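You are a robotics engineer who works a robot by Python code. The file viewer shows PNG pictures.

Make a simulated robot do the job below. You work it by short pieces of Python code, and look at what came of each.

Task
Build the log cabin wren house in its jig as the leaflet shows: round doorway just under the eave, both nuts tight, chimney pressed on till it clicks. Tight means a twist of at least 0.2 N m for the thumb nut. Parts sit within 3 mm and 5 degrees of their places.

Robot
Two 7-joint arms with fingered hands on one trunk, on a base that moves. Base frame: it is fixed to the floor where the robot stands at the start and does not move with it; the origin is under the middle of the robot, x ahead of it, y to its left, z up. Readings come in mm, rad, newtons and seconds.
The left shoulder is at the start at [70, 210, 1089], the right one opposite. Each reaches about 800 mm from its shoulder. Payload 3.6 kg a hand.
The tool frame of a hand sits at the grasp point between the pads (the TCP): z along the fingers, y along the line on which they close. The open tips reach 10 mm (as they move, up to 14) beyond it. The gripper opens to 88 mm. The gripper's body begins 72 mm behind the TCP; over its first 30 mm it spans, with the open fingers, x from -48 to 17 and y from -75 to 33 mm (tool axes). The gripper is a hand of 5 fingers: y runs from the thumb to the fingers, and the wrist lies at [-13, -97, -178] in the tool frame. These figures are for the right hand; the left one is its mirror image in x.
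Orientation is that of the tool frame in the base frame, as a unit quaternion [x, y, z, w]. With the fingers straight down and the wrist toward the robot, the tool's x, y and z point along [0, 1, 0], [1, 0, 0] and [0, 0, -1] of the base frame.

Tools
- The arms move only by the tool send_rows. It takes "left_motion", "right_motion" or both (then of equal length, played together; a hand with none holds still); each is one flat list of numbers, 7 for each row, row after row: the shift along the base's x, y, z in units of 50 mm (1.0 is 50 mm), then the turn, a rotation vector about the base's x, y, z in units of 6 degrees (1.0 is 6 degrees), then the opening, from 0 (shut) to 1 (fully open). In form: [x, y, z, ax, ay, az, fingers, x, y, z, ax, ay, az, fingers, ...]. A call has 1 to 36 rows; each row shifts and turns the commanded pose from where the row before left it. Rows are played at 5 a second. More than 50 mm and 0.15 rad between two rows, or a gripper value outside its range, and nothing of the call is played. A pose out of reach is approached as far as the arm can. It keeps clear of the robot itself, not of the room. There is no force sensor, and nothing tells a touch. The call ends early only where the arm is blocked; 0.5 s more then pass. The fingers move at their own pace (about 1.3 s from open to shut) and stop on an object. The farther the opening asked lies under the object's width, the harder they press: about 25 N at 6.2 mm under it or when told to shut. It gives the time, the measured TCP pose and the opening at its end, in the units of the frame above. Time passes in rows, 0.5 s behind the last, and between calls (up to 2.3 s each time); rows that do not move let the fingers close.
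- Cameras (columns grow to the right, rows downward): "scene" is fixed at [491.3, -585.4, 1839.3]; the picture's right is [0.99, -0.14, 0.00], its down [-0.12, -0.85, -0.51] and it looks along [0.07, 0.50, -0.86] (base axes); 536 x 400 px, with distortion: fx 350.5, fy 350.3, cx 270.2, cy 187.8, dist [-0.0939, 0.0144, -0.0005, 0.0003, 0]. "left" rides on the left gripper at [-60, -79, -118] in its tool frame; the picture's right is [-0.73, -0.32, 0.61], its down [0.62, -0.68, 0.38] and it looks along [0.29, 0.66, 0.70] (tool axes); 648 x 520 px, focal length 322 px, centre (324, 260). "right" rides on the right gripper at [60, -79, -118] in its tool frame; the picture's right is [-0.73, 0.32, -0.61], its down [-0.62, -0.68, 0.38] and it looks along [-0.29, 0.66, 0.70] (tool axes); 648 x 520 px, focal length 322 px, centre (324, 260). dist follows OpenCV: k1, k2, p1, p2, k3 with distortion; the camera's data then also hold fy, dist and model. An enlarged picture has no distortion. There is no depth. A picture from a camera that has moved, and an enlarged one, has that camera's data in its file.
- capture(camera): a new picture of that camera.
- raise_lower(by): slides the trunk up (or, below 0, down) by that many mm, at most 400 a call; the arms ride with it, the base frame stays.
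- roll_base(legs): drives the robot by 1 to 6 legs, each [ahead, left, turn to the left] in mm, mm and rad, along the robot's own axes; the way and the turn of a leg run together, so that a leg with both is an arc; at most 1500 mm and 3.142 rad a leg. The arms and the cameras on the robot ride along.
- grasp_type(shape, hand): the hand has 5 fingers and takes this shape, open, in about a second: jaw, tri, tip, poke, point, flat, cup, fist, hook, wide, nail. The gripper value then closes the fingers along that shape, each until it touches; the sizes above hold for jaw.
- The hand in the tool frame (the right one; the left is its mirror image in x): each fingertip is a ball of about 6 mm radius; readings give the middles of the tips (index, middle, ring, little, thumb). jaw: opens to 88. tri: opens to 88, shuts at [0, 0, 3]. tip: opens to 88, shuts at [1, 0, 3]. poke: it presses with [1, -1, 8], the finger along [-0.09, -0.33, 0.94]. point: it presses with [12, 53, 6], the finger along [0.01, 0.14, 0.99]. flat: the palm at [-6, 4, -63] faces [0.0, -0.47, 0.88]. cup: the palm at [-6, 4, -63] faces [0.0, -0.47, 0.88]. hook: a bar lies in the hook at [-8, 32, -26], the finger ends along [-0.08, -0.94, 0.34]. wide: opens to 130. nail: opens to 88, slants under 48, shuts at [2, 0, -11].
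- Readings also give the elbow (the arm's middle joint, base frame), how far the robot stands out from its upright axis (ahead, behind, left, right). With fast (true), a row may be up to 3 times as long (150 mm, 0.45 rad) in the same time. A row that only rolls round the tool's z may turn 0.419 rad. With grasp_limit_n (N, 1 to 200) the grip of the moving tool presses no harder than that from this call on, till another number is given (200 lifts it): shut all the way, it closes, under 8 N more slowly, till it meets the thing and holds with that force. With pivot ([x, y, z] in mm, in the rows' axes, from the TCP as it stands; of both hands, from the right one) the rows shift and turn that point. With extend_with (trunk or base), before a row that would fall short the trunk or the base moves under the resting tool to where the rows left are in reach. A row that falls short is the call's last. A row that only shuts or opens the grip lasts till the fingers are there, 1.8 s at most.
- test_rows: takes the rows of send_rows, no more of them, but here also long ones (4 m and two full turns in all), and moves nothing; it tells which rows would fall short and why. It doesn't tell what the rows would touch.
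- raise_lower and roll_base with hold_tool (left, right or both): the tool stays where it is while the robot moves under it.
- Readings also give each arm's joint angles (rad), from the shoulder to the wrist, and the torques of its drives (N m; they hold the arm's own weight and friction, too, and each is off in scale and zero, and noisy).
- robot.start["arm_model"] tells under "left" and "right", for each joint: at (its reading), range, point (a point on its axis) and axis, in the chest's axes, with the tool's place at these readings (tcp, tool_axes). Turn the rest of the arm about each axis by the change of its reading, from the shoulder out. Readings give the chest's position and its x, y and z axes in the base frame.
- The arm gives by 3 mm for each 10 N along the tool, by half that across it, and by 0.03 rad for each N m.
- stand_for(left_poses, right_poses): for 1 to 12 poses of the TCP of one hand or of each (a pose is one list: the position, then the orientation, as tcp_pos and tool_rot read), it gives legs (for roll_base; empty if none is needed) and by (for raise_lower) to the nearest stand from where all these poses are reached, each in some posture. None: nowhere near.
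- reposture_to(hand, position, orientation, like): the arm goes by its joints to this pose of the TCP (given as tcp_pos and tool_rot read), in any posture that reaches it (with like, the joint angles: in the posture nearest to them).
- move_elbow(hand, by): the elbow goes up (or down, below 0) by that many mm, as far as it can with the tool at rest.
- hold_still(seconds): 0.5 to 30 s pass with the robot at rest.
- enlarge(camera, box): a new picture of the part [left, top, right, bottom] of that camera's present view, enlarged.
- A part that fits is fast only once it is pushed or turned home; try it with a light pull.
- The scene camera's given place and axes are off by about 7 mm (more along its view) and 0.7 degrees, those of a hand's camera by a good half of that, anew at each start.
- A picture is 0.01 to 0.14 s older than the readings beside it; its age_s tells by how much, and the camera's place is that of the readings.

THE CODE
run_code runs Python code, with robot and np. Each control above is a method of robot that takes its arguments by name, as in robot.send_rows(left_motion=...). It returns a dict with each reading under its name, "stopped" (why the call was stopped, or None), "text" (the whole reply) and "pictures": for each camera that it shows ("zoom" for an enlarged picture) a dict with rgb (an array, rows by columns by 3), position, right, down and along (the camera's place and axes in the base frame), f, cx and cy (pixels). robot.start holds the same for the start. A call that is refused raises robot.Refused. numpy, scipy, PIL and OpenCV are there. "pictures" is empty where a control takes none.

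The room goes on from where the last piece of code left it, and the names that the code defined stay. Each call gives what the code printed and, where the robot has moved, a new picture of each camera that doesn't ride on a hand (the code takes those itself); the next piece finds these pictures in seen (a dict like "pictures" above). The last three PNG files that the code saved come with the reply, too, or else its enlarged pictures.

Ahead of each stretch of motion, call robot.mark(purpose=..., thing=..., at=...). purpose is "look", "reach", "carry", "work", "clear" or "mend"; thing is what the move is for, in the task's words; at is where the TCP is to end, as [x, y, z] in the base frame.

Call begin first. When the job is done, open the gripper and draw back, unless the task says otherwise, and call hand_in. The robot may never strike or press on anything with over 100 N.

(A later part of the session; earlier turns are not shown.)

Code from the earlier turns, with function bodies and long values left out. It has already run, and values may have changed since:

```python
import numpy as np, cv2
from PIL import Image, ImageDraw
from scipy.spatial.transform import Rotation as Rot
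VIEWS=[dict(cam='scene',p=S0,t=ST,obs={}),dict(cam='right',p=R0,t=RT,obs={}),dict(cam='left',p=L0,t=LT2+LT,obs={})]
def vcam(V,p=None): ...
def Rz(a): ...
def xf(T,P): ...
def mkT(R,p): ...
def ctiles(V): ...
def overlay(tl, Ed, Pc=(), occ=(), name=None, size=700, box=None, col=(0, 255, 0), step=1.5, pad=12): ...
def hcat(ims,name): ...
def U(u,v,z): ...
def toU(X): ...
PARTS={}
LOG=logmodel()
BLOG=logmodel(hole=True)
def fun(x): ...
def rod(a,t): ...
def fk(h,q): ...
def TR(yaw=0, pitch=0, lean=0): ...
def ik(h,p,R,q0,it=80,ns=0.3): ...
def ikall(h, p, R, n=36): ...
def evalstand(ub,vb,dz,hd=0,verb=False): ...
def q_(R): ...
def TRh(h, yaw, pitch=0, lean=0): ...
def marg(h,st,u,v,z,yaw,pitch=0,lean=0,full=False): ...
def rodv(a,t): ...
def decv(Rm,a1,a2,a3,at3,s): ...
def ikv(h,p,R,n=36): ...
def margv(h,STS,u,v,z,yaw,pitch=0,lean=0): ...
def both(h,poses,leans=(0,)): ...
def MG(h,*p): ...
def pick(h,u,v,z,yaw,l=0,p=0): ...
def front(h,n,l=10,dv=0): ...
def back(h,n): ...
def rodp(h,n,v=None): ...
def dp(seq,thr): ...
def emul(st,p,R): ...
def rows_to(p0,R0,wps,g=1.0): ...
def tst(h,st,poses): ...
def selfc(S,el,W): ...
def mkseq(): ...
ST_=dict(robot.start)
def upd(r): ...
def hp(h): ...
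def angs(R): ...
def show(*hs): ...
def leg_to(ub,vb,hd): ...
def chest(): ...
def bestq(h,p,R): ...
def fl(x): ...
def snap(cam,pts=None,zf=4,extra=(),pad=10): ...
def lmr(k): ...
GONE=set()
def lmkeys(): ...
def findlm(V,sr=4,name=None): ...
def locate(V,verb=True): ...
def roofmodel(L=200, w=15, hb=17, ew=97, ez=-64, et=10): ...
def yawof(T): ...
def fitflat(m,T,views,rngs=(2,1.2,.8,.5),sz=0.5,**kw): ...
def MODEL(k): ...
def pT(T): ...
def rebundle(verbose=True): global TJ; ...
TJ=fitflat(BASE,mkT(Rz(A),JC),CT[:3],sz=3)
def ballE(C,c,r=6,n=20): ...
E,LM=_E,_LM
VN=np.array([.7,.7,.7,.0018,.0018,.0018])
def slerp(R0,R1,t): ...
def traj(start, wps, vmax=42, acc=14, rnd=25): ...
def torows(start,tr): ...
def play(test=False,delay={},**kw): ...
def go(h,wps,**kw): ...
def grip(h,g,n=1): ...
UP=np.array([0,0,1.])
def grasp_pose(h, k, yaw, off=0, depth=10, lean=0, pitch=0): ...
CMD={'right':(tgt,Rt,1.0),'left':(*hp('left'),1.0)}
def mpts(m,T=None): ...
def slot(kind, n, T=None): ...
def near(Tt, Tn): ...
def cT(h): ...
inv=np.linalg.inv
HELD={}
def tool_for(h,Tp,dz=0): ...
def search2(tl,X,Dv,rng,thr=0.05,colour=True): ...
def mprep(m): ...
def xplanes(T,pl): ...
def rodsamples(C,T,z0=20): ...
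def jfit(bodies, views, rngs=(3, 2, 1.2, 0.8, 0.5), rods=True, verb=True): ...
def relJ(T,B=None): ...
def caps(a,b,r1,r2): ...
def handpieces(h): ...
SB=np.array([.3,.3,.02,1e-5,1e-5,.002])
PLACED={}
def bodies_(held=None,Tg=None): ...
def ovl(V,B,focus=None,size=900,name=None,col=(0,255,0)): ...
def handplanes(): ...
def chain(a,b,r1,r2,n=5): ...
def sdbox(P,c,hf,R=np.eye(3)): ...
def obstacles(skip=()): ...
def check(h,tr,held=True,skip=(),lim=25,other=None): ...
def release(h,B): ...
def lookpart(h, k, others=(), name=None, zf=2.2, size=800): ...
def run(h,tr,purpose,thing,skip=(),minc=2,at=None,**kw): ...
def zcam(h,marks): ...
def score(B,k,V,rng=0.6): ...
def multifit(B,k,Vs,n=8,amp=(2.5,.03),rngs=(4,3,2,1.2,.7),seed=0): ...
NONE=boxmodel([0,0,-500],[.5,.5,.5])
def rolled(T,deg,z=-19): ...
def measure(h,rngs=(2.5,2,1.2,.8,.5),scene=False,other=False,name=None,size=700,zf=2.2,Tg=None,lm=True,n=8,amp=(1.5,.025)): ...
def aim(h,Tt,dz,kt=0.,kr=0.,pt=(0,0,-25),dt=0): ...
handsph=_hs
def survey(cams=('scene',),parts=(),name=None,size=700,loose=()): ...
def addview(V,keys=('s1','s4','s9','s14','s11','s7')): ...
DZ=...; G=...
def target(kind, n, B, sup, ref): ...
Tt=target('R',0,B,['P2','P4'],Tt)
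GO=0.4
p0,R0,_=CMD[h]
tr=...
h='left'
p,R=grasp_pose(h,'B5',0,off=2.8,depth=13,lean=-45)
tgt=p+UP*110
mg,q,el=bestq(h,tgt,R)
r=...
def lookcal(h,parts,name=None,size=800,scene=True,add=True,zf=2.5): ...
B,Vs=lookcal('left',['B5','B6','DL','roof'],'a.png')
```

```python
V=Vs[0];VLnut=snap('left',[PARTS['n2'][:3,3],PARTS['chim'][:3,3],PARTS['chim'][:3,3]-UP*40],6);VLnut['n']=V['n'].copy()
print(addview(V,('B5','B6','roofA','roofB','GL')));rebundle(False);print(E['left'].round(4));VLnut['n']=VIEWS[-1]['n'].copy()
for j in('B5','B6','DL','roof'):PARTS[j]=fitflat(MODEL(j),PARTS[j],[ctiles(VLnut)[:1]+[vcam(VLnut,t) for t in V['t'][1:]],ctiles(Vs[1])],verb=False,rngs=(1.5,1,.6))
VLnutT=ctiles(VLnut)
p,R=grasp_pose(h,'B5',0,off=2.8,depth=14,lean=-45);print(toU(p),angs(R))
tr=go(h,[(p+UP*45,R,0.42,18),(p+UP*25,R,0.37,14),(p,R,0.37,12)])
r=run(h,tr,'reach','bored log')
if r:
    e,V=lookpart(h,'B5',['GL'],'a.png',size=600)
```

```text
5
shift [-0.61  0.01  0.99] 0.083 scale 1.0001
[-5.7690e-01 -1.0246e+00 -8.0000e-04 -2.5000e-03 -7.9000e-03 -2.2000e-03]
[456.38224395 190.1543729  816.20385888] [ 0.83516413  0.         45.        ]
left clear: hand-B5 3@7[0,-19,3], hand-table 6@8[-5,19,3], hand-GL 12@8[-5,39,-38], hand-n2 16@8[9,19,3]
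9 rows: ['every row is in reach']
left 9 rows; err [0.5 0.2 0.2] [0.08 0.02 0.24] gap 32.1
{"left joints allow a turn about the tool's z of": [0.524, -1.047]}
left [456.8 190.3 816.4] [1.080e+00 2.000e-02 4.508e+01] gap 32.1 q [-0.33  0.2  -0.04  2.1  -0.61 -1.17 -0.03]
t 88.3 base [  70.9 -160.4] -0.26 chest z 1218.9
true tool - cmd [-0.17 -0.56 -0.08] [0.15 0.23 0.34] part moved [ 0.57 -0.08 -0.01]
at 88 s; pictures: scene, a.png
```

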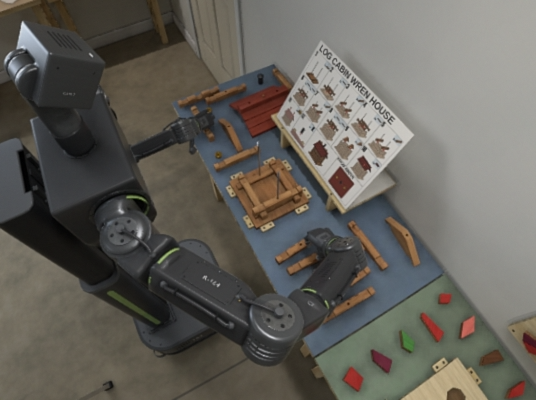

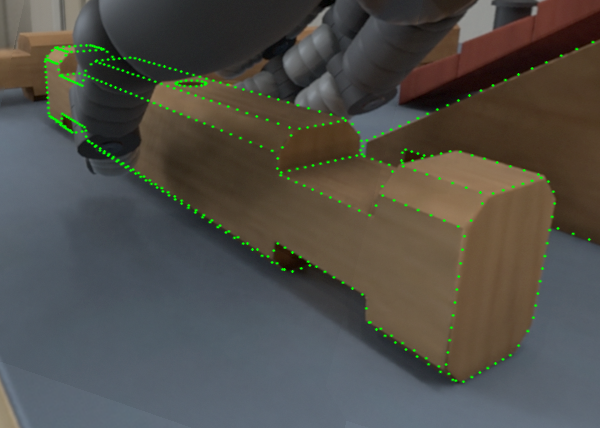

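```python
G=0.18;r=play(left=grip(h,G),grasp_limit_n=15);print(ST_['left_fingertips'])
HELD[h]=('B5',inv(cT(h))@PARTS['B5']);GONE.add('B5')
def turned(T,deg): return mkT(Rz(np.radians(deg))@T[:3,:3],T[:3,3])
Tt=near(slot('L',0),turned(PARTS['B5'],-90))
p,R=tool_for(h,Tt,DZ+7);p0,R0,_=CMD[h];print(angs(R))
tr=go(h,[(p0+UP*45,R0,G,25),(U(490,130,920),slerp(R0,R,.4),G),(U(530,0,1035),slerp(R0,R,.92),G),(p+U(0,35,14),R,G),(p+UP*14,R,G,25),(p,R,G,10)],rnd=18)
r=run(h,tr,'carry','bored log',at=p-UP*(DZ+7));print(ST_['left_fingertips'])
if r:B,Vs=measure(h,name='a.png',scene=True,amp=(2,.04),n=12,size=600)
```

```text
left 1 rows; err [0.3 0.1 0.3] [-0.03 -0.    0.13] gap 18.4
{"left joints allow a turn about the tool's z of": [0.524, -1.047]}
[[-5.4, 15.8, 2.5], [9.0, 15.7, 2.5], [22.6, 12.6, 0.5], [35.6, 12.8, -9.9], [-0.7, -13.2, 2.3]]
[-8.99343451e+01  4.45277655e-13  4.50000000e+01]
left clear: part-table 4@0, hand-table 8@0[-5,19,3], part-rodL 13@18, hand-GL 15@0[-5,39,-38], hand-rodL 15@18[-5,19,3], hand-n2 19@0[9,19,3], part-n2 20@0
19 rows: ['every row is in reach']
left 19 rows; err [-1.2  1.2  0.7] [0.05 0.26 0.02] gap 18.0
{"left joints allow a turn about the tool's z of": [3.142, -1.745]}
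left [ 529.4 -132.6 1039.7] [-8.992e+01  5.000e-02  4.474e+01] gap 18.0 q [ 0.76  0.63 -0.87  2.34  0.7  -1.23 -0.52]
t 94.0 base [  70.9 -160.4] -0.26 chest z 1218.6
[[-4.9, 14.5, 3.5], [9.8, 15.3, 3.7], [22.9, 10.4, -1.2], [35.3, 11.3, -9.8], [0.6, -14.4, 2.3]]
  scores [172, 172, 172, 72, 70, 64, 58, 55, 47, 43, 41, 32]
  base [0. 0. 0.] yaw 0.00 tilt 0.00 roll 0.00 n [(433, 0.15), (858, 0.19)] sd [0.09 0.08 0.02]
  P4 [61.28  0.42 30.01] yaw 90.09 tilt 0.09 roll -0.34 n [(289, 0.1), (308, 0.16)] sd [0.1  0.08 0.09]
  B1 [  0.26 -60.52  45.2 ] yaw -0.06 tilt -0.01 roll -0.08 n [(378, 0.12), (399, 0.12)] sd [0.09 0.08 0.07]
  B5 [  0.27  60.02 236.31] yaw 2.00 tilt 4.41 roll 0.37 n [(261, 0.08), (261, 0.15)] sd [0.1  0.12 0.1 ]
  cam n [(array([-0.2, -1. , -0.4]), array([-0.4, -1.4,  1.8]), 3)] score 171
at 94 s; pictures: scene, a.png
```

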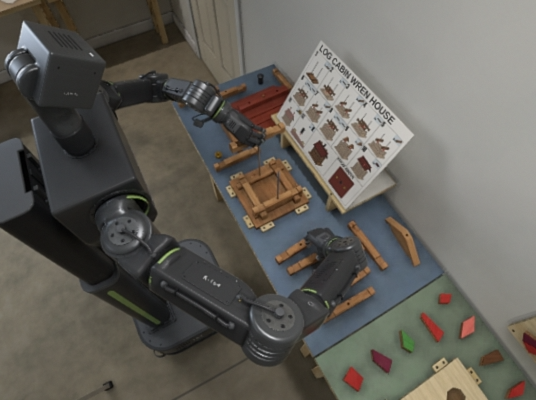

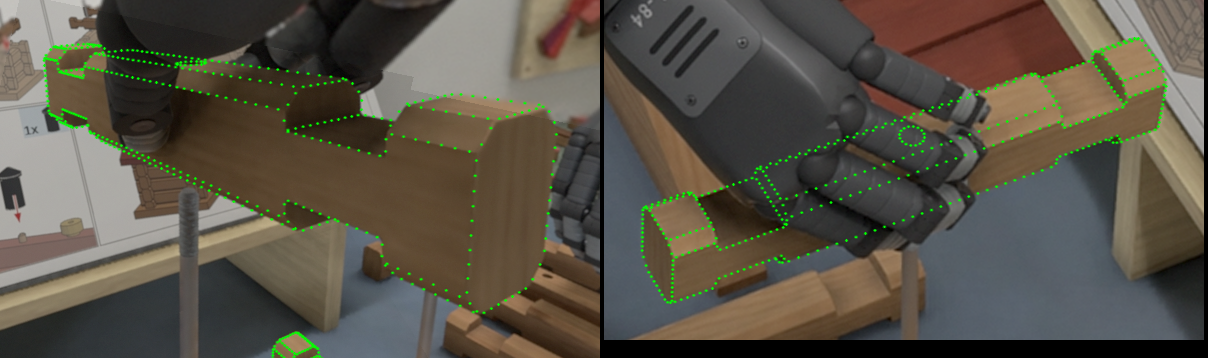

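```python
def relM(T):
    M=inv(TJ)@T;return M[:3,3],Rot.from_matrix(M[:3,:3]).as_euler('ZYX',degrees=True)
def thread(h,Tt,DZ,thing='bored log',pt=-30,eng=15,name=None):
    G=CMD[h][2];k=HELD[h][0];sg=np.sign((cT(h)@HELD[h][1])[:3,0]@U(1,0,0))
    p,R=aim(h,Tt,DZ,kt=1,kr=1,pt=(0,0,pt),dt=-0.5*sg)
    r=run(h,go(h,[(p+UP*4,R,G,8),(p-UP*3,R,G,3),(p-UP*eng,R,G,6)],rnd=1),'carry',thing,at=p-UP*DZ)
    if not r:return None
    B,Vs=measure(h,name=name,scene=True,n=5,size=500)
    e=B[k][1][2,3]-(Tt[2,3]+DZ-eng);print('  height error',round(e,1));return (B,Vs) if abs(e)<3 else None
def slide(h,Tt,thing='bored log',stop=12,name=None):
    G=CMD[h][2];p,R=aim(h,Tt,0,kt=1,kr=1,pt=(0,0,-15));top=CMD[h][0][2]-p[2]
    w=[(p+UP*(top-15),R,G,12),(p+UP*40,R,G,25),(p+UP*stop,R,G,10)] if top>60 else [(p+UP*(top-8),R,G,8),(p+UP*stop,R,G,10)]
    r=run(h,go(h,w,rnd=3),'carry',thing,at=p)
    return measure(h,name=name,scene=True,n=5,size=500) if r else None
def seat(h,Tt,thing,name=None,kt=.5,kr=0,dz=0,scene=True,pt=(0,0,-22)):
    G=CMD[h][2];p,R=aim(h,Tt,dz,kt=kt,kr=kr,pt=pt);d=toU(p-CMD[h][0]);print('  seat move',d.round(1))
    r=run(h,go(h,[(p+UP*max(9.5,-d[2]-2.5),R,G,4),(p,R,G,4)],rnd=1),'carry',thing)
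    return measure(h,name=name,scene=scene,n=6,size=500) if r else None
o=thread(h,Tt,DZ)
if o:
    B,Vs=slide(h,Tt,name='a.png');Tt=target('L',0,B,['P2','P4'],Tt)
```

```text
left clear: hand-rodL 7@8[0,-19,3], part-rodL 11@0
9 rows: ['every row is in reach']
left 9 rows; err [ 1.  -0.8  0.1] [-0.    0.2   0.01] gap 17.9
{"left joints allow a turn about the tool's z of": [2.967, -1.571]}
left [ 532.5 -133.7 1016.6] [-91.94  -0.21  49.72] gap 17.9 q [ 0.67  0.67 -0.9   2.34  0.58 -1.09 -0.59]
t 96.2 base [  70.9 -160.4] -0.26 chest z 1218.6
  scores [174, 173, 173, 173, 168]
  base [-0.  0.  0.] yaw -0.00 tilt 0.00 roll 0.00 n [(363, 0.13), (838, 0.19)] sd [0.1  0.1  0.02]
  P4 [61.22  0.47 30.12] yaw 90.12 tilt 0.04 roll -0.35 n [(257, 0.09), (313, 0.17)] sd [0.11 0.1  0.09]
  B1 [  0.27 -60.52  45.16] yaw -0.08 tilt -0.01 roll -0.05 n [(333, 0.12), (399, 0.11)] sd [0.1  0.1  0.07]
  B5 [  0.71  61.28 214.29] yaw -0.33 tilt -0.41 roll -0.13 n [(253, 0.07), (255, 0.16)] sd [0.1  0.12 0.09]
  cam n [(array([-0.6, -1.9, -0.2]), array([-0.5, -2.2,  0.7]), 1)] score 170
  height error 0.3
left clear: part-P2 1@9, part-P4 1@9, part-rodL 1@1, hand-rodL 7@5[0,-19,3]
10 rows: ['every row is in reach']
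left 10 rows; err [ 0.4  0.3 -0.6] [0.04 0.08 0.01] gap 17.8
{"left joints allow a turn about the tool's z of": [2.793, -1.222]}
left [ 531.1 -132.8  858.6] [-9.162e+01 -4.000e-02  4.943e+01] gap 17.8 q [ 0.39  0.65 -1.02  2.04  0.29 -0.68 -0.66]
t 98.8 base [  70.9 -160.4] -0.26 chest z 1218.6
  scores [249, 249, 249, 249, 108]
  base [-0. -0.  0.] yaw -0.00 tilt 0.00 roll 0.00 n [(434, 0.13), (671, 0.18)] sd [0.09 0.09 0.02]
  P4 [61.24  0.25 30.1 ] yaw 89.98 tilt 0.04 roll -0.26 n [(76, 0.1), (247, 0.14)] sd [0.11 0.11 0.11]
  B1 [  0.31 -60.42  45.09] yaw -0.16 tilt -0.01 roll -0.17 n [(190, 0.09), (388, 0.11)] sd [0.1  0.1  0.08]
  B5 [ 0.31 60.78 56.23] yaw 0.34 tilt -0.14 roll -0.87 n [(348, 0.11), (265, 0.11)] sd [0.1  0.1  0.05]
  cam n [(array([-0. , -0.2,  0.7]), array([ 0. , -2.3,  0.9]), 2)] score 243
  target [ 0.31 61.3  45.07] yaw 0.04 tilt 0.00 roll 0.00
at 99 s; pictures: scene, a.png
```

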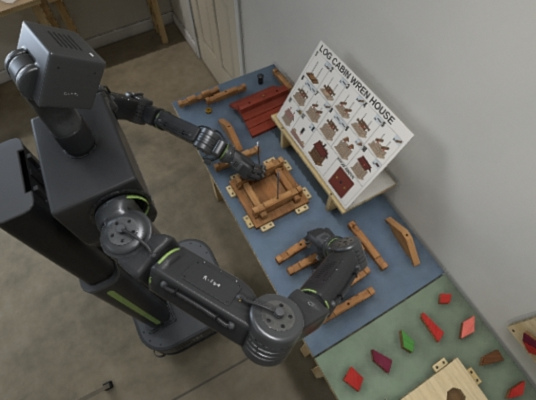

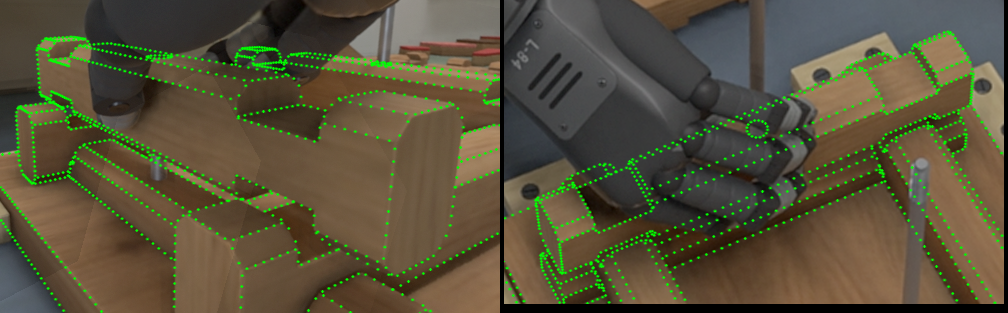

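```python
def home(B,k,Tt,tol=1.3):
    M=inv(Tt)@B[k][1];a=Rot.from_matrix(M[:3,:3]).as_euler('ZYX',degrees=True);ok=abs(M[2,3])<tol and abs(a[0])<1.2 and abs(a[1])<1.2
    print('  home' if ok else '  NOT HOME',M[:3,3].round(2),a.round(2));return ok
def commit(h,B):
    k=HELD[h][0]
    for j in PLACED:PLACED[j]=B[j][1]
    T=B[k][1];c=xf(T,[0,0,-20]);Rn=Rz(yawof(T));B[k][1]=mkT(Rn,c+UP*20);release(h,B)
B,Vs=seat(h,Tt,'bored log',name='a.png')
if home(B,'B5',Tt):
    commit(h,B);GO=0.4;p0,R0,_=CMD[h]
    print([[bestq(h,U(*x),TRh(h,y,0,l))[0].round(2) for x,y in(((493,-19,818),-90),((473,-200,866),0),((473,-200,900),0))] for l in(0,5,10)])
    p,R=grasp_pose(h,'P5',-90,off=7,depth=10,lean=8)
    tr=grip(h,GO,2)+traj((p0,R0,GO),[(p0+U(-10,0,25),R0,GO,20),(p0+U(-58,0,52),R0,GO,30),(U(465,-60,915),TRh(h,-90,0,-20),GO),(p+UP*75,R,0.37),(p+UP*35,R,0.37,15)],rnd=15)
    robot.mark(purpose="clear",thing="bored log",at=fl(p0+U(-58,0,52)))
    r=run(h,tr,'reach','plain log',skip=['B5'],at=p)
    if r:B,Vs=survey(('scene','left'),['P5'],'a.png',800)
```

```text
seat move [  0.2   0.9 -11.2]
left clear: part-P2 -7@3, part-P4 -7@3, part-rodL 0@1, hand-rodL 6@2[-5,19,3], part-base 15@3, hand-P2 18@3[-5,39,-38], hand-base 19@3[-5,19,3]
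4 rows: ['every row is in reach']
left 4 rows; err [0.4 0.5 1.2] [ 0.13  0.03 -0.07] gap 16.5
{"left joints allow a turn about the tool's z of": [2.793, -1.222]}
left [ 531.2 -131.8  849.2] [-9.209e+01  5.000e-02  4.940e+01] gap 16.5 q [ 0.38  0.65 -1.03  2.01  0.29 -0.64 -0.67]
t 100.1 base [  70.9 -160.4] -0.26 chest z 1219.4
  scores [207, 207, 207, 207, 207, 142]
  base [ 0. -0.  0.] yaw -0.00 tilt 0.00 roll -0.00 n [(384, 0.13), (652, 0.17)] sd [0.09 0.1  0.02]
  P4 [61.16  0.18 30.21] yaw 90.01 tilt 0.01 roll -0.29 n [(79, 0.08), (264, 0.15)] sd [0.11 0.12 0.11]
  B1 [  0.28 -60.45  45.1 ] yaw -0.12 tilt 0.01 roll -0.15 n [(181, 0.11), (382, 0.12)] sd [0.1  0.11 0.08]
  B5 [-0.27 61.76 45.33] yaw -0.10 tilt 0.01 roll -0.04 n [(299, 0.09), (236, 0.13)] sd [0.11 0.11 0.06]
  cam n [(array([-0.9, -0.1,  0. ]), array([ 1.1, -0.6,  1.1]), 1)] score 204
  home [-0.69  0.58  0.26] [-0.08  0.01 -0.04]
[[np.float64(0.76), np.float64(0.14), np.float64(0.15)], [np.float64(0.67), np.float64(0.23), np.float64(0.24)], [np.float64(0.64), np.float64(0.23), np.float64(0.26)]]
left clear: hand-rodL 7@0[-5,19,3], hand-P5 17@16[0,-19,3], hand-P2 18@0[-5,39,-38], hand-base 19@0[-5,19,3]
17 rows: ['every row is in reach']
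left 17 rows; err [-0.9  1.5  0.1] [ 0.19 -0.1  -0.26] gap 30.1
{"left joints allow a turn about the tool's z of": [1.571, -1.571]}
left [493.6 -18.9 854.3] [-89.88   0.19  -7.9 ] gap 30.1 q [ 0.72  0.83 -1.02  1.73  1.6  -1.19 -0.9 ]
t 105.5 base [  70.9 -160.4] -0.26 chest z 1219.5
  B1 [  0.23 -60.33  44.95] yaw -0.06 tilt 0.01 roll -0.42 n [(391, 0.13), (316, 0.09)] sd [0.08 0.1  0.07]
  B5 [-0.43 61.97 45.13] yaw -0.07 tilt -0.04 roll 0.05 n [(354, 0.12), (148, 0.09)] sd [0.08 0.1  0.09]
   P5 moved [-0.  -0.9  0.3] score [195, 195]
at 106 s; pictures: scene, a.png
```

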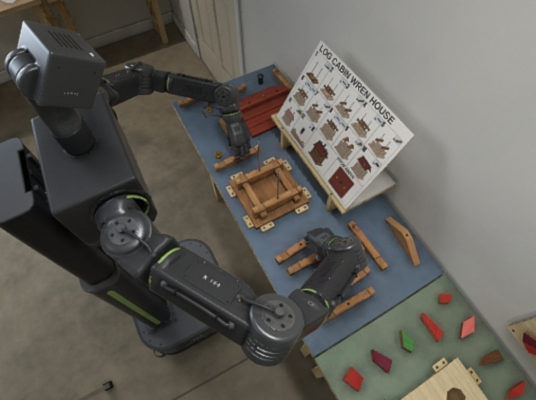

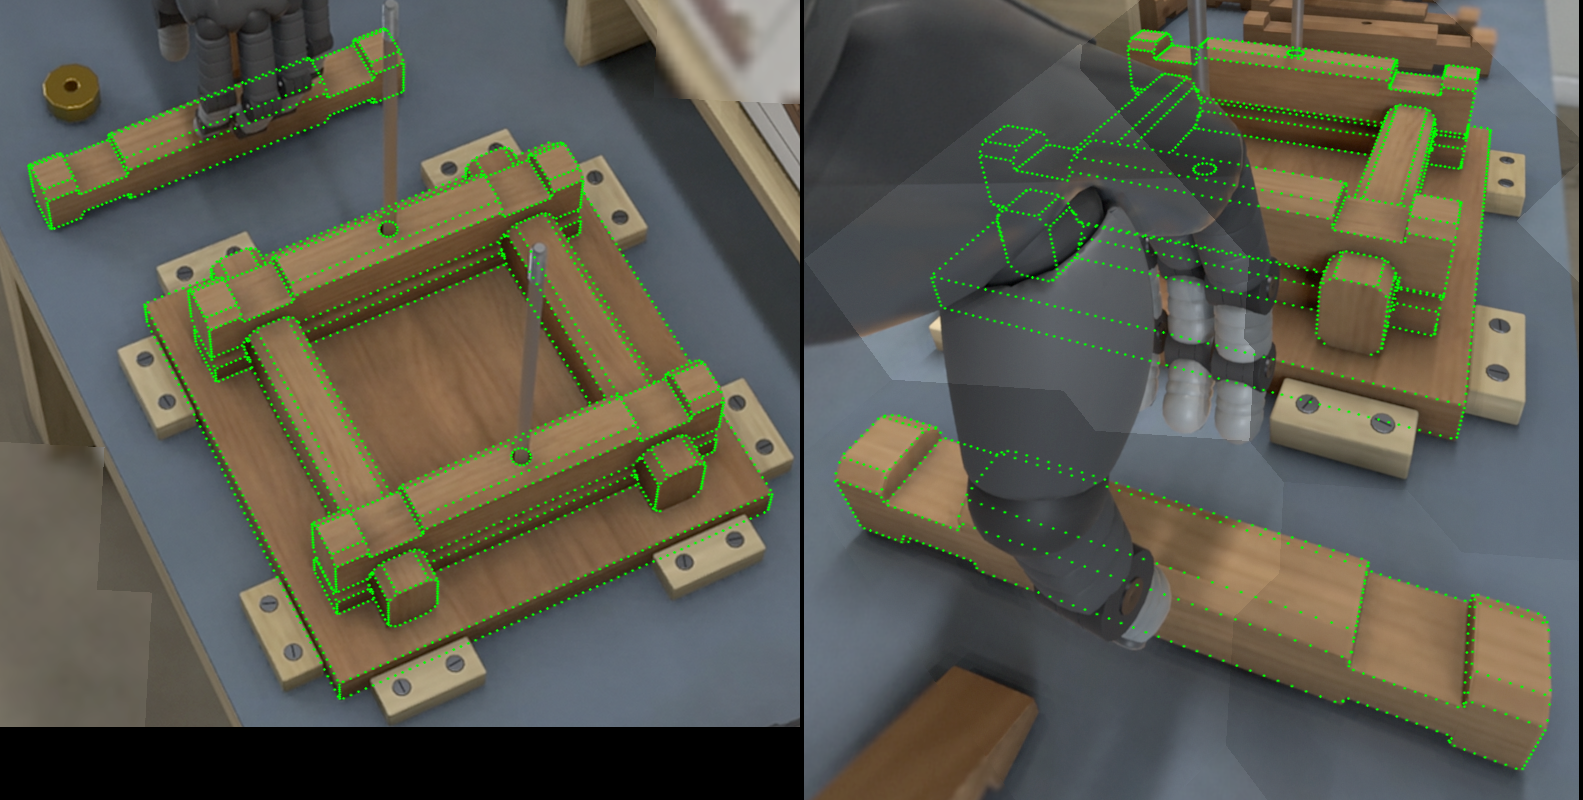

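```python
p,R=grasp_pose(h,'P5',-90,off=7,depth=10,lean=8)
r=run(h,go(h,[(p,R,0.37,14)]),'reach','plain log')
if r:
    G=0.18;r=play(left=grip(h,G));print(ST_['left_fingertips'])
    HELD[h]=('P5',inv(cT(h))@PARTS['P5']);GONE.add('P5')
    Tt=target('F',1,B,['B1','B5'],turned(PARTS['P5'],90))
    p,R=tool_for(h,Tt,19);p0,R0,_=CMD[h];print(angs(R))
    tr=go(h,[(p0+UP*70,R0,G,30),(U(440,-30,915),slerp(R0,R,.45),G),(U(440,-110,915),slerp(R0,R,.95),G),(p+U(-14,15,22),R,G),(p+UP*15,R,G,25),(p,R,G,10)],rnd=18)
    r=run(h,tr,'carry','plain log',at=p-UP*19);print(ST_['left_fingertips'])
    if r:B,Vs=measure(h,name='a.png',scene=True,amp=(2,.035),n=12,size=700)
```

```text
left clear: hand-P5 3@3[0,-19,3], hand-table 11@3[0,-19,3], hand-GL 14@3[0,-34,-14], hand-roof 21@3[13,-97,-178]
4 rows: ['every row is in reach']
left 4 rows; err [-0.5  0.4 -0.1] [ 0.22  0.01 -0.06] gap 30.1
{"left joints allow a turn about the tool's z of": [1.745, -1.571]}
left [494.  -20.9 819.4] [-89.75   0.22  -8.01] gap 30.1 q [ 0.68  0.79 -1.04  1.65  1.58 -1.15 -0.96]
t 107.4 base [  70.9 -160.4] -0.26 chest z 1219.5
left 1 rows; err [-0.6  0.1 -0. ] [ 0.22  0.01 -0.06] gap 16.2
{"left joints allow a turn about the tool's z of": [1.745, -1.571]}
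[[-5.5, 16.1, 3.4], [10.0, 15.0, 2.9], [23.4, 12.3, -0.8], [35.0, 11.8, -9.3], [-1.0, -15.5, 3.0]]
  target [-61.04   0.65  60.02] yaw 90.33 tilt 0.00 roll 0.00
[ 3.90676450e-01 -1.60879402e-04 -7.99984920e+00]
left clear: part-table 4@0, part-B5 4@18, part-B1 4@18, hand-table 13@0[0,-19,3], hand-GL 15@0[0,-26,-6], part-P2 19@18, part-GL 22@0, part-n1 23@0, hand-roof 23@0[13,-97,-178], hand-rodL 24@17[36,39,-44]
19 rows: ['every row is in reach']
left 19 rows; err [ 0.3 -1.4  1. ] [ 0.06 -0.17 -0.32] gap 17.9
{"left joints allow a turn about the tool's z of": [6.283, -1.396]}
left [ 472.8 -202.7  887. ] [ 0.07 -0.17 -7.94] gap 17.9 q [ 1.58  0.18 -2.13  2.08  0.61 -1.32  2.27]
t 113.4 base [  70.9 -160.4] -0.26 chest z 1220.1
[[-5.2, 14.8, 2.9], [8.7, 14.3, 2.9], [23.4, 12.3, -0.8], [35.0, 11.8, -9.3], [-0.7, -15.9, 2.5]]
  scores [205, 205, 205, 204, 91, 88, 79, 77, 73, 70, 66, 45]
  base [0. 0. 0.] yaw -0.00 tilt 0.00 roll 0.00 n [(282, 0.09), (606, 0.16)] sd [0.06 0.06 0.02]
  B1 [  0.2  -60.51  45.31] yaw -0.10 tilt -0.02 roll -0.21 n [(254, 0.1), (341, 0.12)] sd [0.07 0.07 0.1 ]
  B5 [-0.24 61.81 45.17] yaw 0.03 tilt 0.00 roll 0.06 n [(96, 0.1), (219, 0.12)] sd [0.08 0.18 0.24]
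  P5 [-62.16   0.59  79.88] yaw 94.42 tilt 0.30 roll 0.10 n [(307, 0.11), (223, 0.11)] sd [0.07 0.08 0.1 ]
  cam n [(array([-0.4, -0.1,  0.2]), array([0. , 0.1, 0.6]), 8)] score 203
at 113 s; pictures: scene, a.png
```

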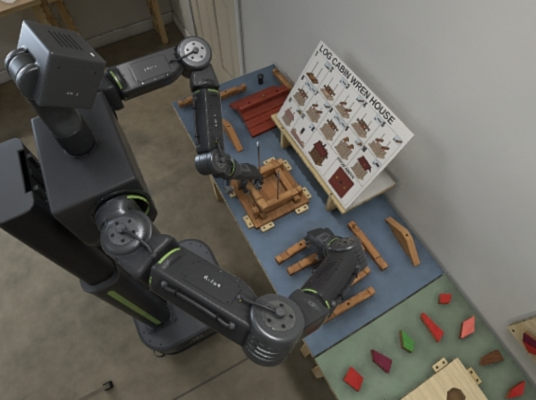

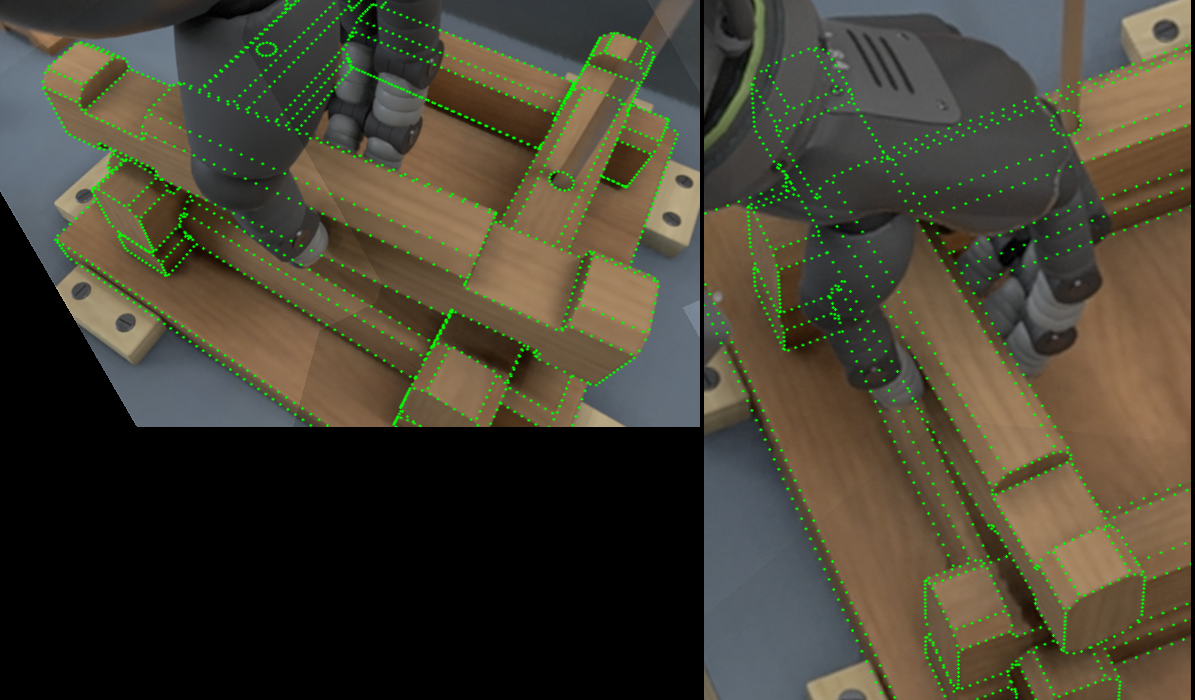

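```python
def align(h,Tt,thing,dz=10,kt=1,kr=0.5,name=None,scene=True):
    G=CMD[h][2];p,R=aim(h,Tt,dz,kt=kt,kr=kr,pt=(0,0,-22));top=CMD[h][0][2]-p[2]
    r=run(h,go(h,[(p+UP*max(top-2,0.5),R,G,10),(p,R,G,5)],rnd=2),'carry',thing,at=p-UP*dz)
    return measure(h,name=name,scene=scene,n=6,size=500) if r else None
def off(B,k,Tt):
    M=inv(Tt)@B[k][1];e=np.array([xf(M,[s*61,0,-22])[:2]-[s*61,0] for s in(1,-1)]);print('  notch offsets',e.round(2).tolist());return abs(e).max()
B,Vs=align(h,Tt,'plain log');Tt=target('F',1,B,['B1','B5'],Tt)
if off(B,'P5',Tt)<1.6:
    B,Vs=seat(h,Tt,'plain log',name='a.png');home(B,'P5',Tt)
```

```text
left clear: part-B5 1@4, part-B1 1@4, part-P2 10@4, hand-P2 19@4[0,-19,3], hand-B5 23@4[36,19,-12], hand-rodL 24@1[36,39,-44]
5 rows: ['every row is in reach']
left 5 rows; err [-0.4 -0.1  1.3] [0.03 0.21 0.09] gap 16.1
{"left joints allow a turn about the tool's z of": [6.283, -1.222]}
left [ 472.7 -201.4  877.4] [-3.65  0.19 -7.68] gap 16.1 q [ 1.56  0.19 -2.16  2.07  0.56 -1.26  2.23]
t 115.2 base [  70.9 -160.4] -0.26 chest z 1220.1
  scores [222, 221, 221, 221, 221, 104]
  base [ 0.  0. -0.] yaw 0.00 tilt 0.00 roll 0.00 n [(326, 0.1), (620, 0.16)] sd [0.06 0.06 0.02]
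  B1 [  0.27 -60.5   45.35] yaw -0.15 tilt -0.01 roll -0.36 n [(296, 0.13), (344, 0.13)] sd [0.08 0.07 0.1 ]
  B5 [-0.23 61.83 45.15] yaw 0.02 tilt -0.04 roll 0.06 n [(96, 0.1), (221, 0.12)] sd [0.08 0.18 0.24]
  P5 [-61.96   0.79  69.14] yaw 91.65 tilt -1.15 roll -0.12 n [(319, 0.1), (218, 0.11)] sd [0.07 0.08 0.1 ]
  cam n [(array([ 1.2,  1. , -0.3]), array([-1. , -0.7,  0.4]), 8)] score 219
  target [-60.99   0.82  60.22] yaw 90.27 tilt 0.00 roll 0.00
  notch offsets [[0.51, 2.45], [0.57, -0.56]]
at 115 s; pictures: scene, 488_zoom.png, 490_zoom.png, 491_zoom.png
```

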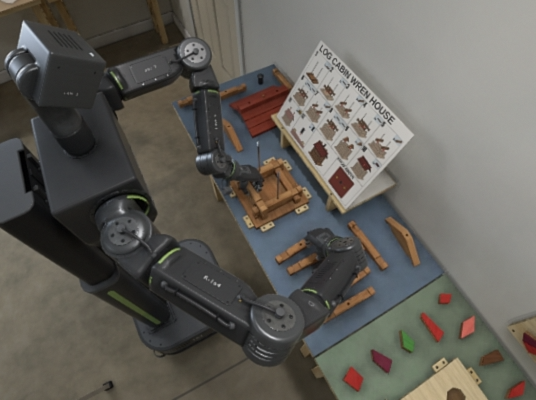

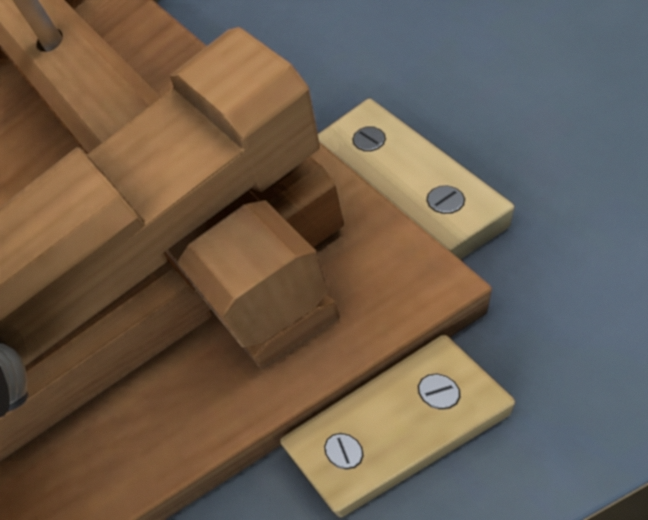

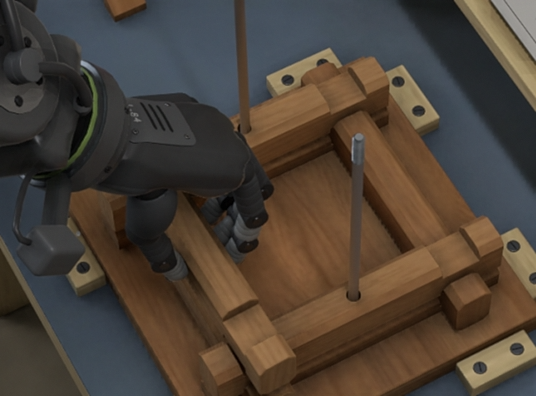

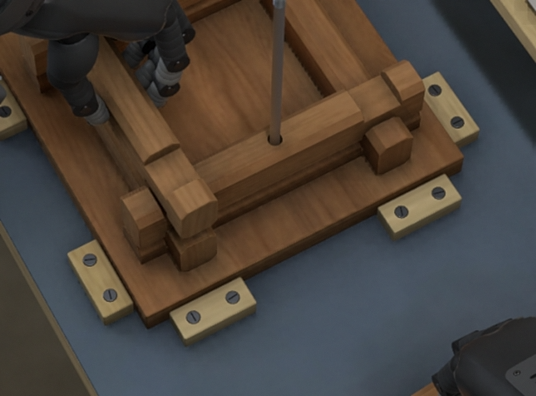

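```python
def seat(h,Tt,thing,name='a.png',kt=.7,kr=0,dz=0,scene=True,pt=(0,0,-22),purpose='carry'):
    G=CMD[h][2];p,R=aim(h,Tt,dz,kt=kt,kr=kr,pt=pt);d=toU(p-CMD[h][0]);print('  seat move',d.round(1))
    q=p+UP*max(9.5,-d[2]-2.5);t1=go(h,[(q,R,G,6)],rnd=0);tr=t1+traj((q,R,G),[(p,R,G,4)],rnd=0)
    r=run(h,tr,purpose,thing)
    return measure(h,name=name,scene=scene,n=6,size=450) if r else None
B,Vs=seat(h,Tt,'plain log');home(B,'P5',Tt);off(B,'P5',Tt)
```

```text
seat move [ 0.8 -0.4 -8.8]
left clear: part-B1 -7@4, part-B5 -7@4, part-P2 -0@4, hand-P2 10@4[0,-19,3], hand-B5 18@4[36,19,-12], hand-rodL 24@1[36,39,-44]
5 rows: ['every row is in reach']
left 5 rows; err [-0.6 -0.6  0. ] [ 0.13 -0.05  0.06] gap 17.4
{"left joints allow a turn about the tool's z of": [6.283, -1.222]}
left [ 473.3 -202.2  867.3] [-5.1  -0.14 -8.37] gap 17.4 q [ 1.56  0.19 -2.18  2.06  0.53 -1.22  2.23]
t 117.0 base [  70.9 -160.4] -0.26 chest z 1218.2
  scores [180, 180, 179, 179, 120, 90]
  base [ 0.  0. -0.] yaw -0.00 tilt 0.00 roll 0.00 n [(312, 0.08), (618, 0.16)] sd [0.06 0.06 0.02]
  B1 [  0.19 -60.53  45.35] yaw -0.08 tilt -0.03 roll -0.18 n [(275, 0.09), (337, 0.11)] sd [0.08 0.07 0.09]
  B5 [-0.26 61.73 45.11] yaw 0.14 tilt -0.10 roll 0.04 n [(105, 0.1), (215, 0.11)] sd [0.08 0.18 0.23]
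  P5 [-60.79   0.43  60.24] yaw 89.98 tilt 0.29 roll -0.38 n [(275, 0.1), (209, 0.1)] sd [0.07 0.08 0.1 ]
  cam n [(array([0.1, 1.3, 0.2]), array([-0.1, -0.2,  1.4]), 7)] score 179
  home [-0.26 -0.18  0.02] [-0.26  0.29 -0.38]
  notch offsets [[-0.37, -0.6], [-0.37, -0.06]]
at 117 s; pictures: scene, a.png
```

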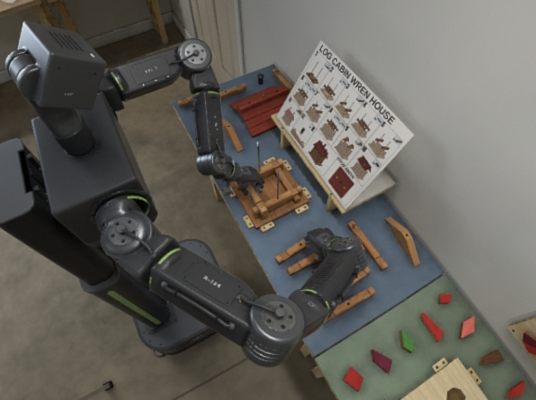

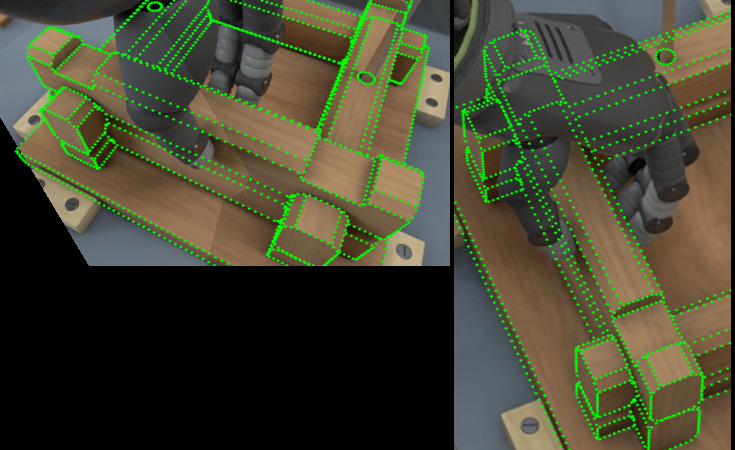

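```python
commit(h,B)
def hold_check(h,p,R,g,skip=()):
    c=CMD[h];CMD[h]=(p,R,g);check(h,[(p,R,g)],skip=skip);CMD[h]=c
for yaw in(90,-90):
  for l in(0,5,8):
    p,R=grasp_pose(h,'DL',yaw,off=7,depth=14,lean=l);print(yaw,l,[bestq(h,x,R)[0].round(2) for x in(p,p+UP*70)],bestq(h,U(473,-202,893),TRh(h,-4,0,l))[0].round(2),end=' ');hold_check(h,p,R,0.36)
p,R=grasp_pose('right','P1',90,off=7,depth=10);hold_check('right',p,R,0.34)
Tk=target('K',1,B,['B1','B5'],turned(PARTS['P1'],-90))
for o_ in(4,7,10):
  for yaw in(0,4):
    hold_check('right',Tk[:3,3]+U(1,o_,-10),TRh('right',yaw,0,0),0.25)
```

```text
90 0 [np.float64(0.17), np.float64(0.05)] 0.18 left clear: hand-B6 0@0[0,-34,-14], hand-DL 3@0[0,-19,3], hand-table 7@0[0,-19,3]
90 5 [np.float64(0.21), np.float64(0.1)] 0.26 left clear: hand-B6 1@0[0,-26,-6], hand-DL 3@0[0,-19,3], hand-table 7@0[0,-19,3]
90 8 [np.float64(0.24), np.float64(0.08)] 0.26 left clear: hand-B6 1@0[0,-26,-6], hand-DL 3@0[0,-19,3], hand-table 7@0[0,-19,3]
-90 0 [np.float64(0.12), np.float64(0.11)] 0.18 left clear: hand-B6 -7@0[23,28,-12], hand-DL 3@0[0,-19,3], hand-table 7@0[0,-19,3]
-90 5 [np.float64(0.03), np.float64(0.05)] 0.26 left clear: hand-B6 -8@0[23,28,-12], hand-DL 3@0[0,-19,3], hand-table 7@0[0,-19,3]
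-90 8 [np.float64(-0.04), np.float64(0.0)] 0.26 left clear: hand-B6 -8@0[23,28,-12], hand-DL 3@0[0,-19,3], hand-table 7@0[9,19,3]
right clear: hand-B3 -4@0[0,-34,-14], hand-P1 2@0[0,-19,3], hand-B2 4@0[5,32,-16], hand-table 11@0[0,-19,3]
  target [60.96  0.82 60.29] yaw 90.24 tilt 0.00 roll 0.00
right clear: hand-rodL 6@0[66,-90,-132], hand-otherhand 7@0[-13,-97,-178], hand-rodR 7@0[-13,-75,-149], hand-P4 10@0[0,-19,3], hand-ledge 15@0[-23,39,-39], hand-B1 18@0[-36,19,-12]
right clear: hand-rodR 2@0[-13,-75,-149], hand-rodL 9@0[66,-90,-132], hand-otherhand 10@0[-13,-97,-178], hand-P4 10@0[0,-19,3], hand-ledge 13@0[-36,39,-44], hand-B1 19@0[-36,19,-12], hand-leaflet 24@0[-36,39,-44]
right clear: hand-otherhand 6@0[-13,-97,-178], hand-rodL 6@0[44,-78,-131], hand-P4 10@0[0,-19,3], hand-rodR 10@0[-13,-75,-149], hand-ledge 15@0[-23,39,-39], hand-B1 21@0[-36,19,-12]
right clear: hand-rodR 5@0[-13,-75,-149], hand-otherhand 9@0[-13,-97,-178], hand-rodL 9@0[66,-90,-132], hand-P4 10@0[0,-19,3], hand-ledge 13@0[-36,39,-44], hand-B1 22@0[-36,19,-12], hand-leaflet 24@0[-36,39,-44]
right clear: hand-otherhand 5@0[-13,-97,-178], hand-rodL 5@0[44,-78,-131], hand-P4 10@0[0,-19,3], hand-rodR 13@0[-13,-75,-149], hand-ledge 15@0[-23,39,-39], hand-B1 23@0[-36,19,-12]
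right clear: hand-otherhand 8@0[-13,-97,-178], hand-rodR 8@0[-13,-75,-149], hand-rodL 10@0[66,-90,-132], hand-P4 10@0[0,-19,3], hand-ledge 13@0[-36,39,-44], hand-leaflet 24@0[-36,39,-44], hand-B1 24@0[-36,19,-12]
at 117 s; pictures: none, as the robot has not moved
```

```python
def handview(h,cams,name,size=600):
    P,Rm=hp(h);S=handsph(h,ST_[h+'_finger_gap']/88);S=S[S[:,2]>-45];Pw=S[:,:3]@Rm.T+P;ims=[]
    for c in cams:
        V=snap(c,Pw,6 if c!=h else 2.5);tl=ctiles(V)
        ims.append(overlay(tl,np.concatenate([ballE(tl[0]['position'],x,r_) for x,r_ in zip(Pw,S[:,3])]),size=size,step=5,pad=10))
    hcat(ims,name)
handview('right',['right','scene','left'],'a.png')
P,Rm=hp('left');bx=P+np.array([[x,y,z] for x in(-20,45) for y in(-50,50) for z in(-50,10)])@Rm.T
V=snap('right',bx,6);Image.fromarray(overlay(ctiles(V),LOG[0],box=bx,col=None,size=600)).save('b.png')
print(ST_['right_fingertips'])
```

```text
[[6.1, 22.1, 3.6], [-9.2, 22.5, 3.4], [-22.6, 22.1, -0.5], [-36.3, 23.4, -9.7], [0.0, -23.3, 3.6]]
at 117 s; pictures: a.png, b.png
```

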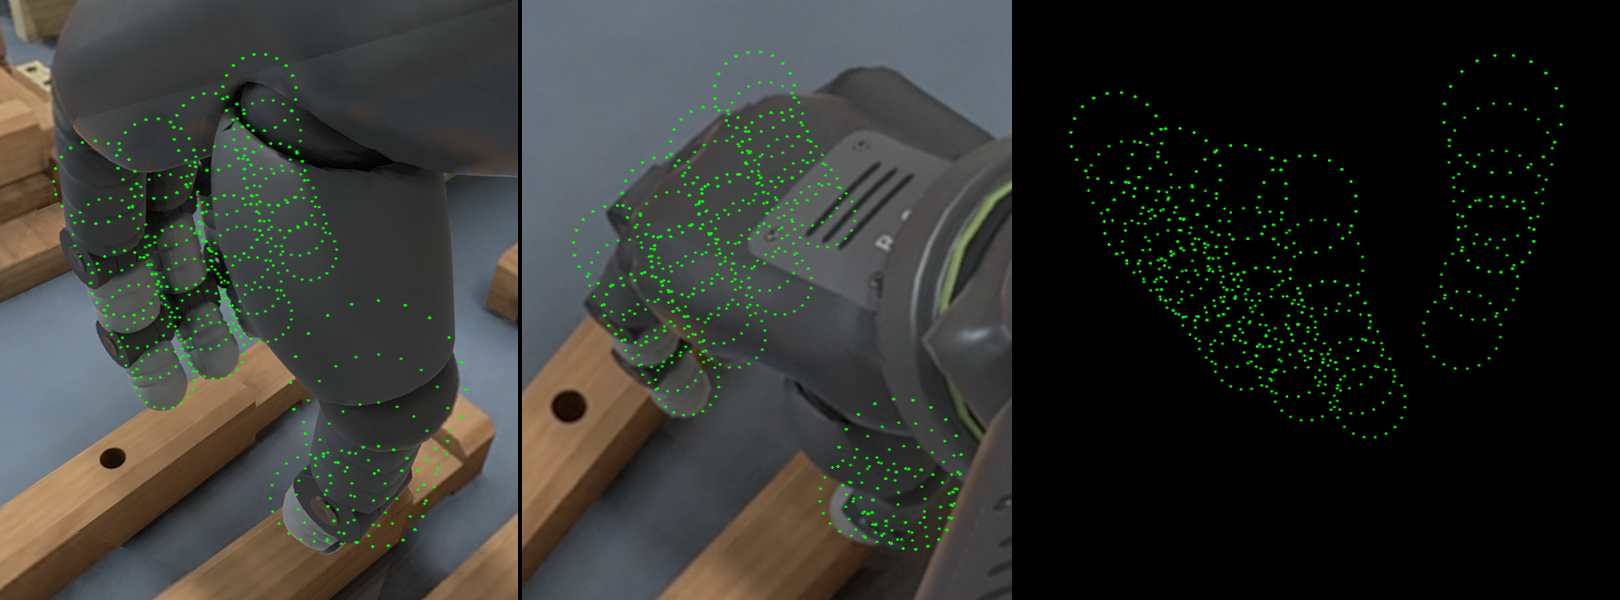

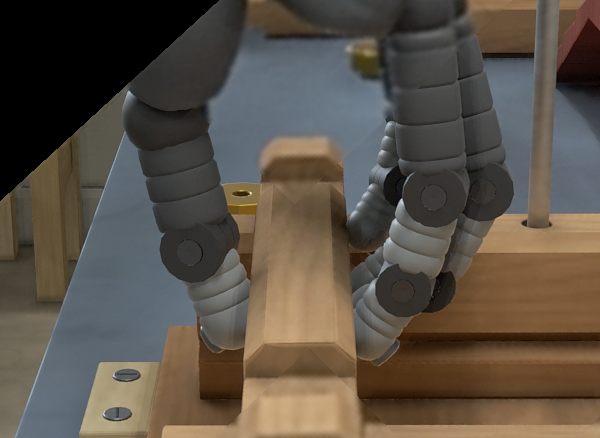

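```python
def handsph(h,g,shape=None):
    shape=shape or ST_[h+'_shape'];w=44*g+6;S=[]
    xs={'tri':[7,-7],'jaw':[5,-9,-23,-36]}.get(shape,[1])
    FF=[(3,(.9*w+9.5,-9),(.6*w+20,-31)),(3,(.85*w+16,-7),(.4*w+34,-28)),(0,(.9*w+12,-11),(.5*w+28,-32)),(-11,(w+7,-21),(.6*w+20,-39))]
    for x,(z,d,k) in zip(xs,FF):
        S+=chain((x,w,z),(x,*d),6.3,6.3,3)+chain((x,*d),(x,*k),6.3,7,4)+chain((x,*k),(x,22,-66),7,9,5)
    S+=chain((0,-w,3),(0,-(.8*w+13),-15),7.5,7,4)+chain((0,-(.8*w+13),-15),(1,-(.45*w+23),-48),7,10,5)+chain((1,-(.45*w+23),-48),(2,-25,-72),11,14,3)
    for x in[5,-9,-22,-35][len(xs):]:S+=chain((x,-6,-40),(x,14,-36),7,8,3)+chain((x,14,-36),(x,18,-66),8,9,3)
    for x in(2,-15,-32):S+=chain((x,14,-80),(x*.8-3,-38,-100),16,20,5)
    S+=[(-13,-54,-121,40),(-13,-75,-149,44),(-13,-97,-178,57)]+chain((25,-66,-128),(54,-84,-132),9,9,4)+[(66,-90,-132,21)]
    S=np.array(S,float)
    if h=='left':S[:,0]*=-1
    return S
def run2(trs,marks,skip={},minc=2,delay={}):
    full={k:[CMD[k]]*delay.get(k,0)+t for k,t in trs.items()}
    c=min(check(k,t,skip=skip.get(k,()),other=full['left' if k=='right' else 'right']) for k,t in full.items())
    if c<minc:print('NOT RUN: clearance');return None
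    if not play(test=True,**full):print('NOT RUN: reach');return None
    robot.mark(purpose=marks[0],thing=marks[1],at=fl(marks[2]));r=play(**full);show();return r
h='left';p0,R0,_=CMD[h];GO=0.37
pl,Rl=grasp_pose(h,'DL',90,off=6,depth=14,lean=5)
tl_=grip(h,GO,2)+traj((p0,R0,GO),[(p0+UP*40,R0,GO,22),(U(450,-110,915),TRh(h,0,0,6),GO),(U(470,60,915),TRh(h,25,0,5),GO),(U(500,270,895),TRh(h,80,0,5),GO),(pl+UP*60,Rl,GO,25)],rnd=20)
pr,Rr=grasp_pose('right','P1',90,off=8,depth=10);pr=pr+U(0,1.2,0)
tr_=go('right',[(pr+UP*35,Rr,0.33,15),(pr+UP*26,Rr,0.33,10)])
hold_check('right',pr,Rr,0.33);hold_check('left',pl,Rl,0.35)
r=run2({'left':tl_,'right':tr_},('clear','plain log',pl+UP*60),skip={'left':['P5']},delay={'right':len(tl_)-len(tr_)})
if r:e,V=lookpart('right','P1',['B2','B3'],'a.png',size=700)
```

```text
right clear: hand-B3 0@0[0,-28,-15], hand-P1 1@0[0,-19,3], hand-B2 1@0[-9,35,-14], hand-table 11@0[0,-19,3]
left clear: hand-DL 3@0[0,-19,3], hand-B6 3@0[0,-25,-9], hand-table 7@0[0,-19,3]
left clear: hand-P2 11@0[0,-19,3], hand-B5 18@0[36,19,-11], hand-rodL 19@5[23,38,-32]
right clear: hand-P1 8@21[0,-19,3], hand-B3 12@21[0,-19,3], hand-B2 17@21[-9,26,-2]
22 rows: ['every row is in reach']
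left 22 rows; err [-0.1 -0.   0.3] [-0.09  0.12 -0.07] gap 30.6
right 22 rows; err [ 0.9  0.3 -0.1] [0.02 0.11 0.08] gap 26.8
{"left joints allow a turn about the tool's z of": [1.396, -1.222], "right joints allow a turn about the tool's z of": [0.698, -1.745]}
left [505.  332.5 876.1] [90.    0.09 -4.88] gap 30.6 q [ 1.73  1.26 -2.32  1.8   0.87 -1.33  2.4 ]
right [ 531.  -467.6  845.8] [ 8.987e+01 -2.000e-02  1.100e-01] gap 26.8 q [ 1.44  1.08 -2.03  1.45  2.37 -0.89 -1.67]
t 123.0 base [  70.9 -160.4] -0.26 chest z 1219.6
true tool - cmd [0.02 1.06 0.44] [ 0.25  0.12 -0.03] part moved [-0.06 -0.62  0.  ]
at 123 s; pictures: scene, a.png
```

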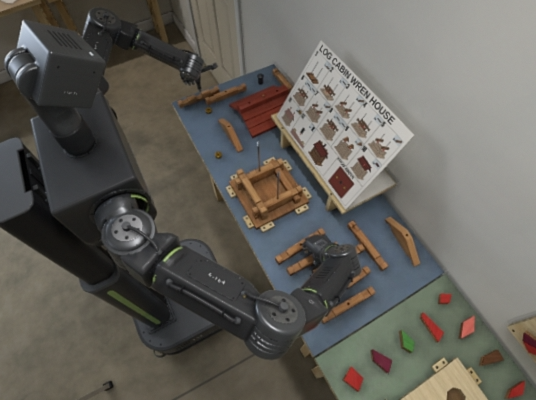

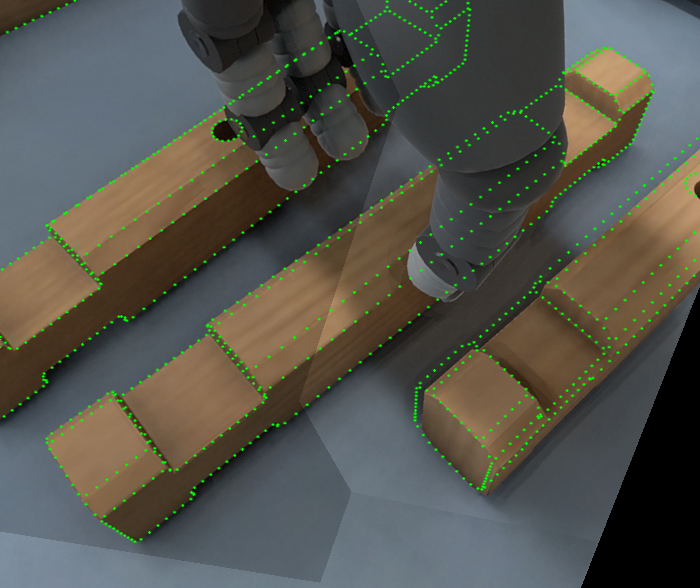

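```python
h='right';print(ST_['right_fingertips'])
PARTS['B3']=fitflat(BLOG,PARTS['B3'],[ctiles(V)],rngs=(4,3,2,1,.6));print(pT(PARTS['B3']))
p=pr+U(0,-2.4,0);GO=0.34
r=run(h,go(h,[(p+UP*20,Rr,GO,8),(p,Rr,GO,10)],rnd=2),'reach','plain log',minc=-1)
e,V=lookpart('right','P1',['B2','B3'],'a.png',size=500)
```

```text
[[5.7, 20.7, 3.8], [-8.9, 20.8, 3.3], [-22.6, 22.1, -0.5], [-35.6, 22.9, -9.8], [-0.5, -20.6, 3.7]]
[(0, 199, 0.07)]
(array([ 601.74, -514.16,  829.78]), array([0.09, 0.  , 0.  ]))
right clear: hand-B3 -1@3[0,-25,-9], hand-P1 2@2[-9,19,3], hand-B2 3@3[-9,35,-14], hand-table 11@3[0,-19,3]
NOT RUN: clearance
true tool - cmd [0.   1.62 0.35] [0.18 0.1  0.03] part moved [-0.06 -0.13 -0.01]
at 123 s; pictures: a.png
```

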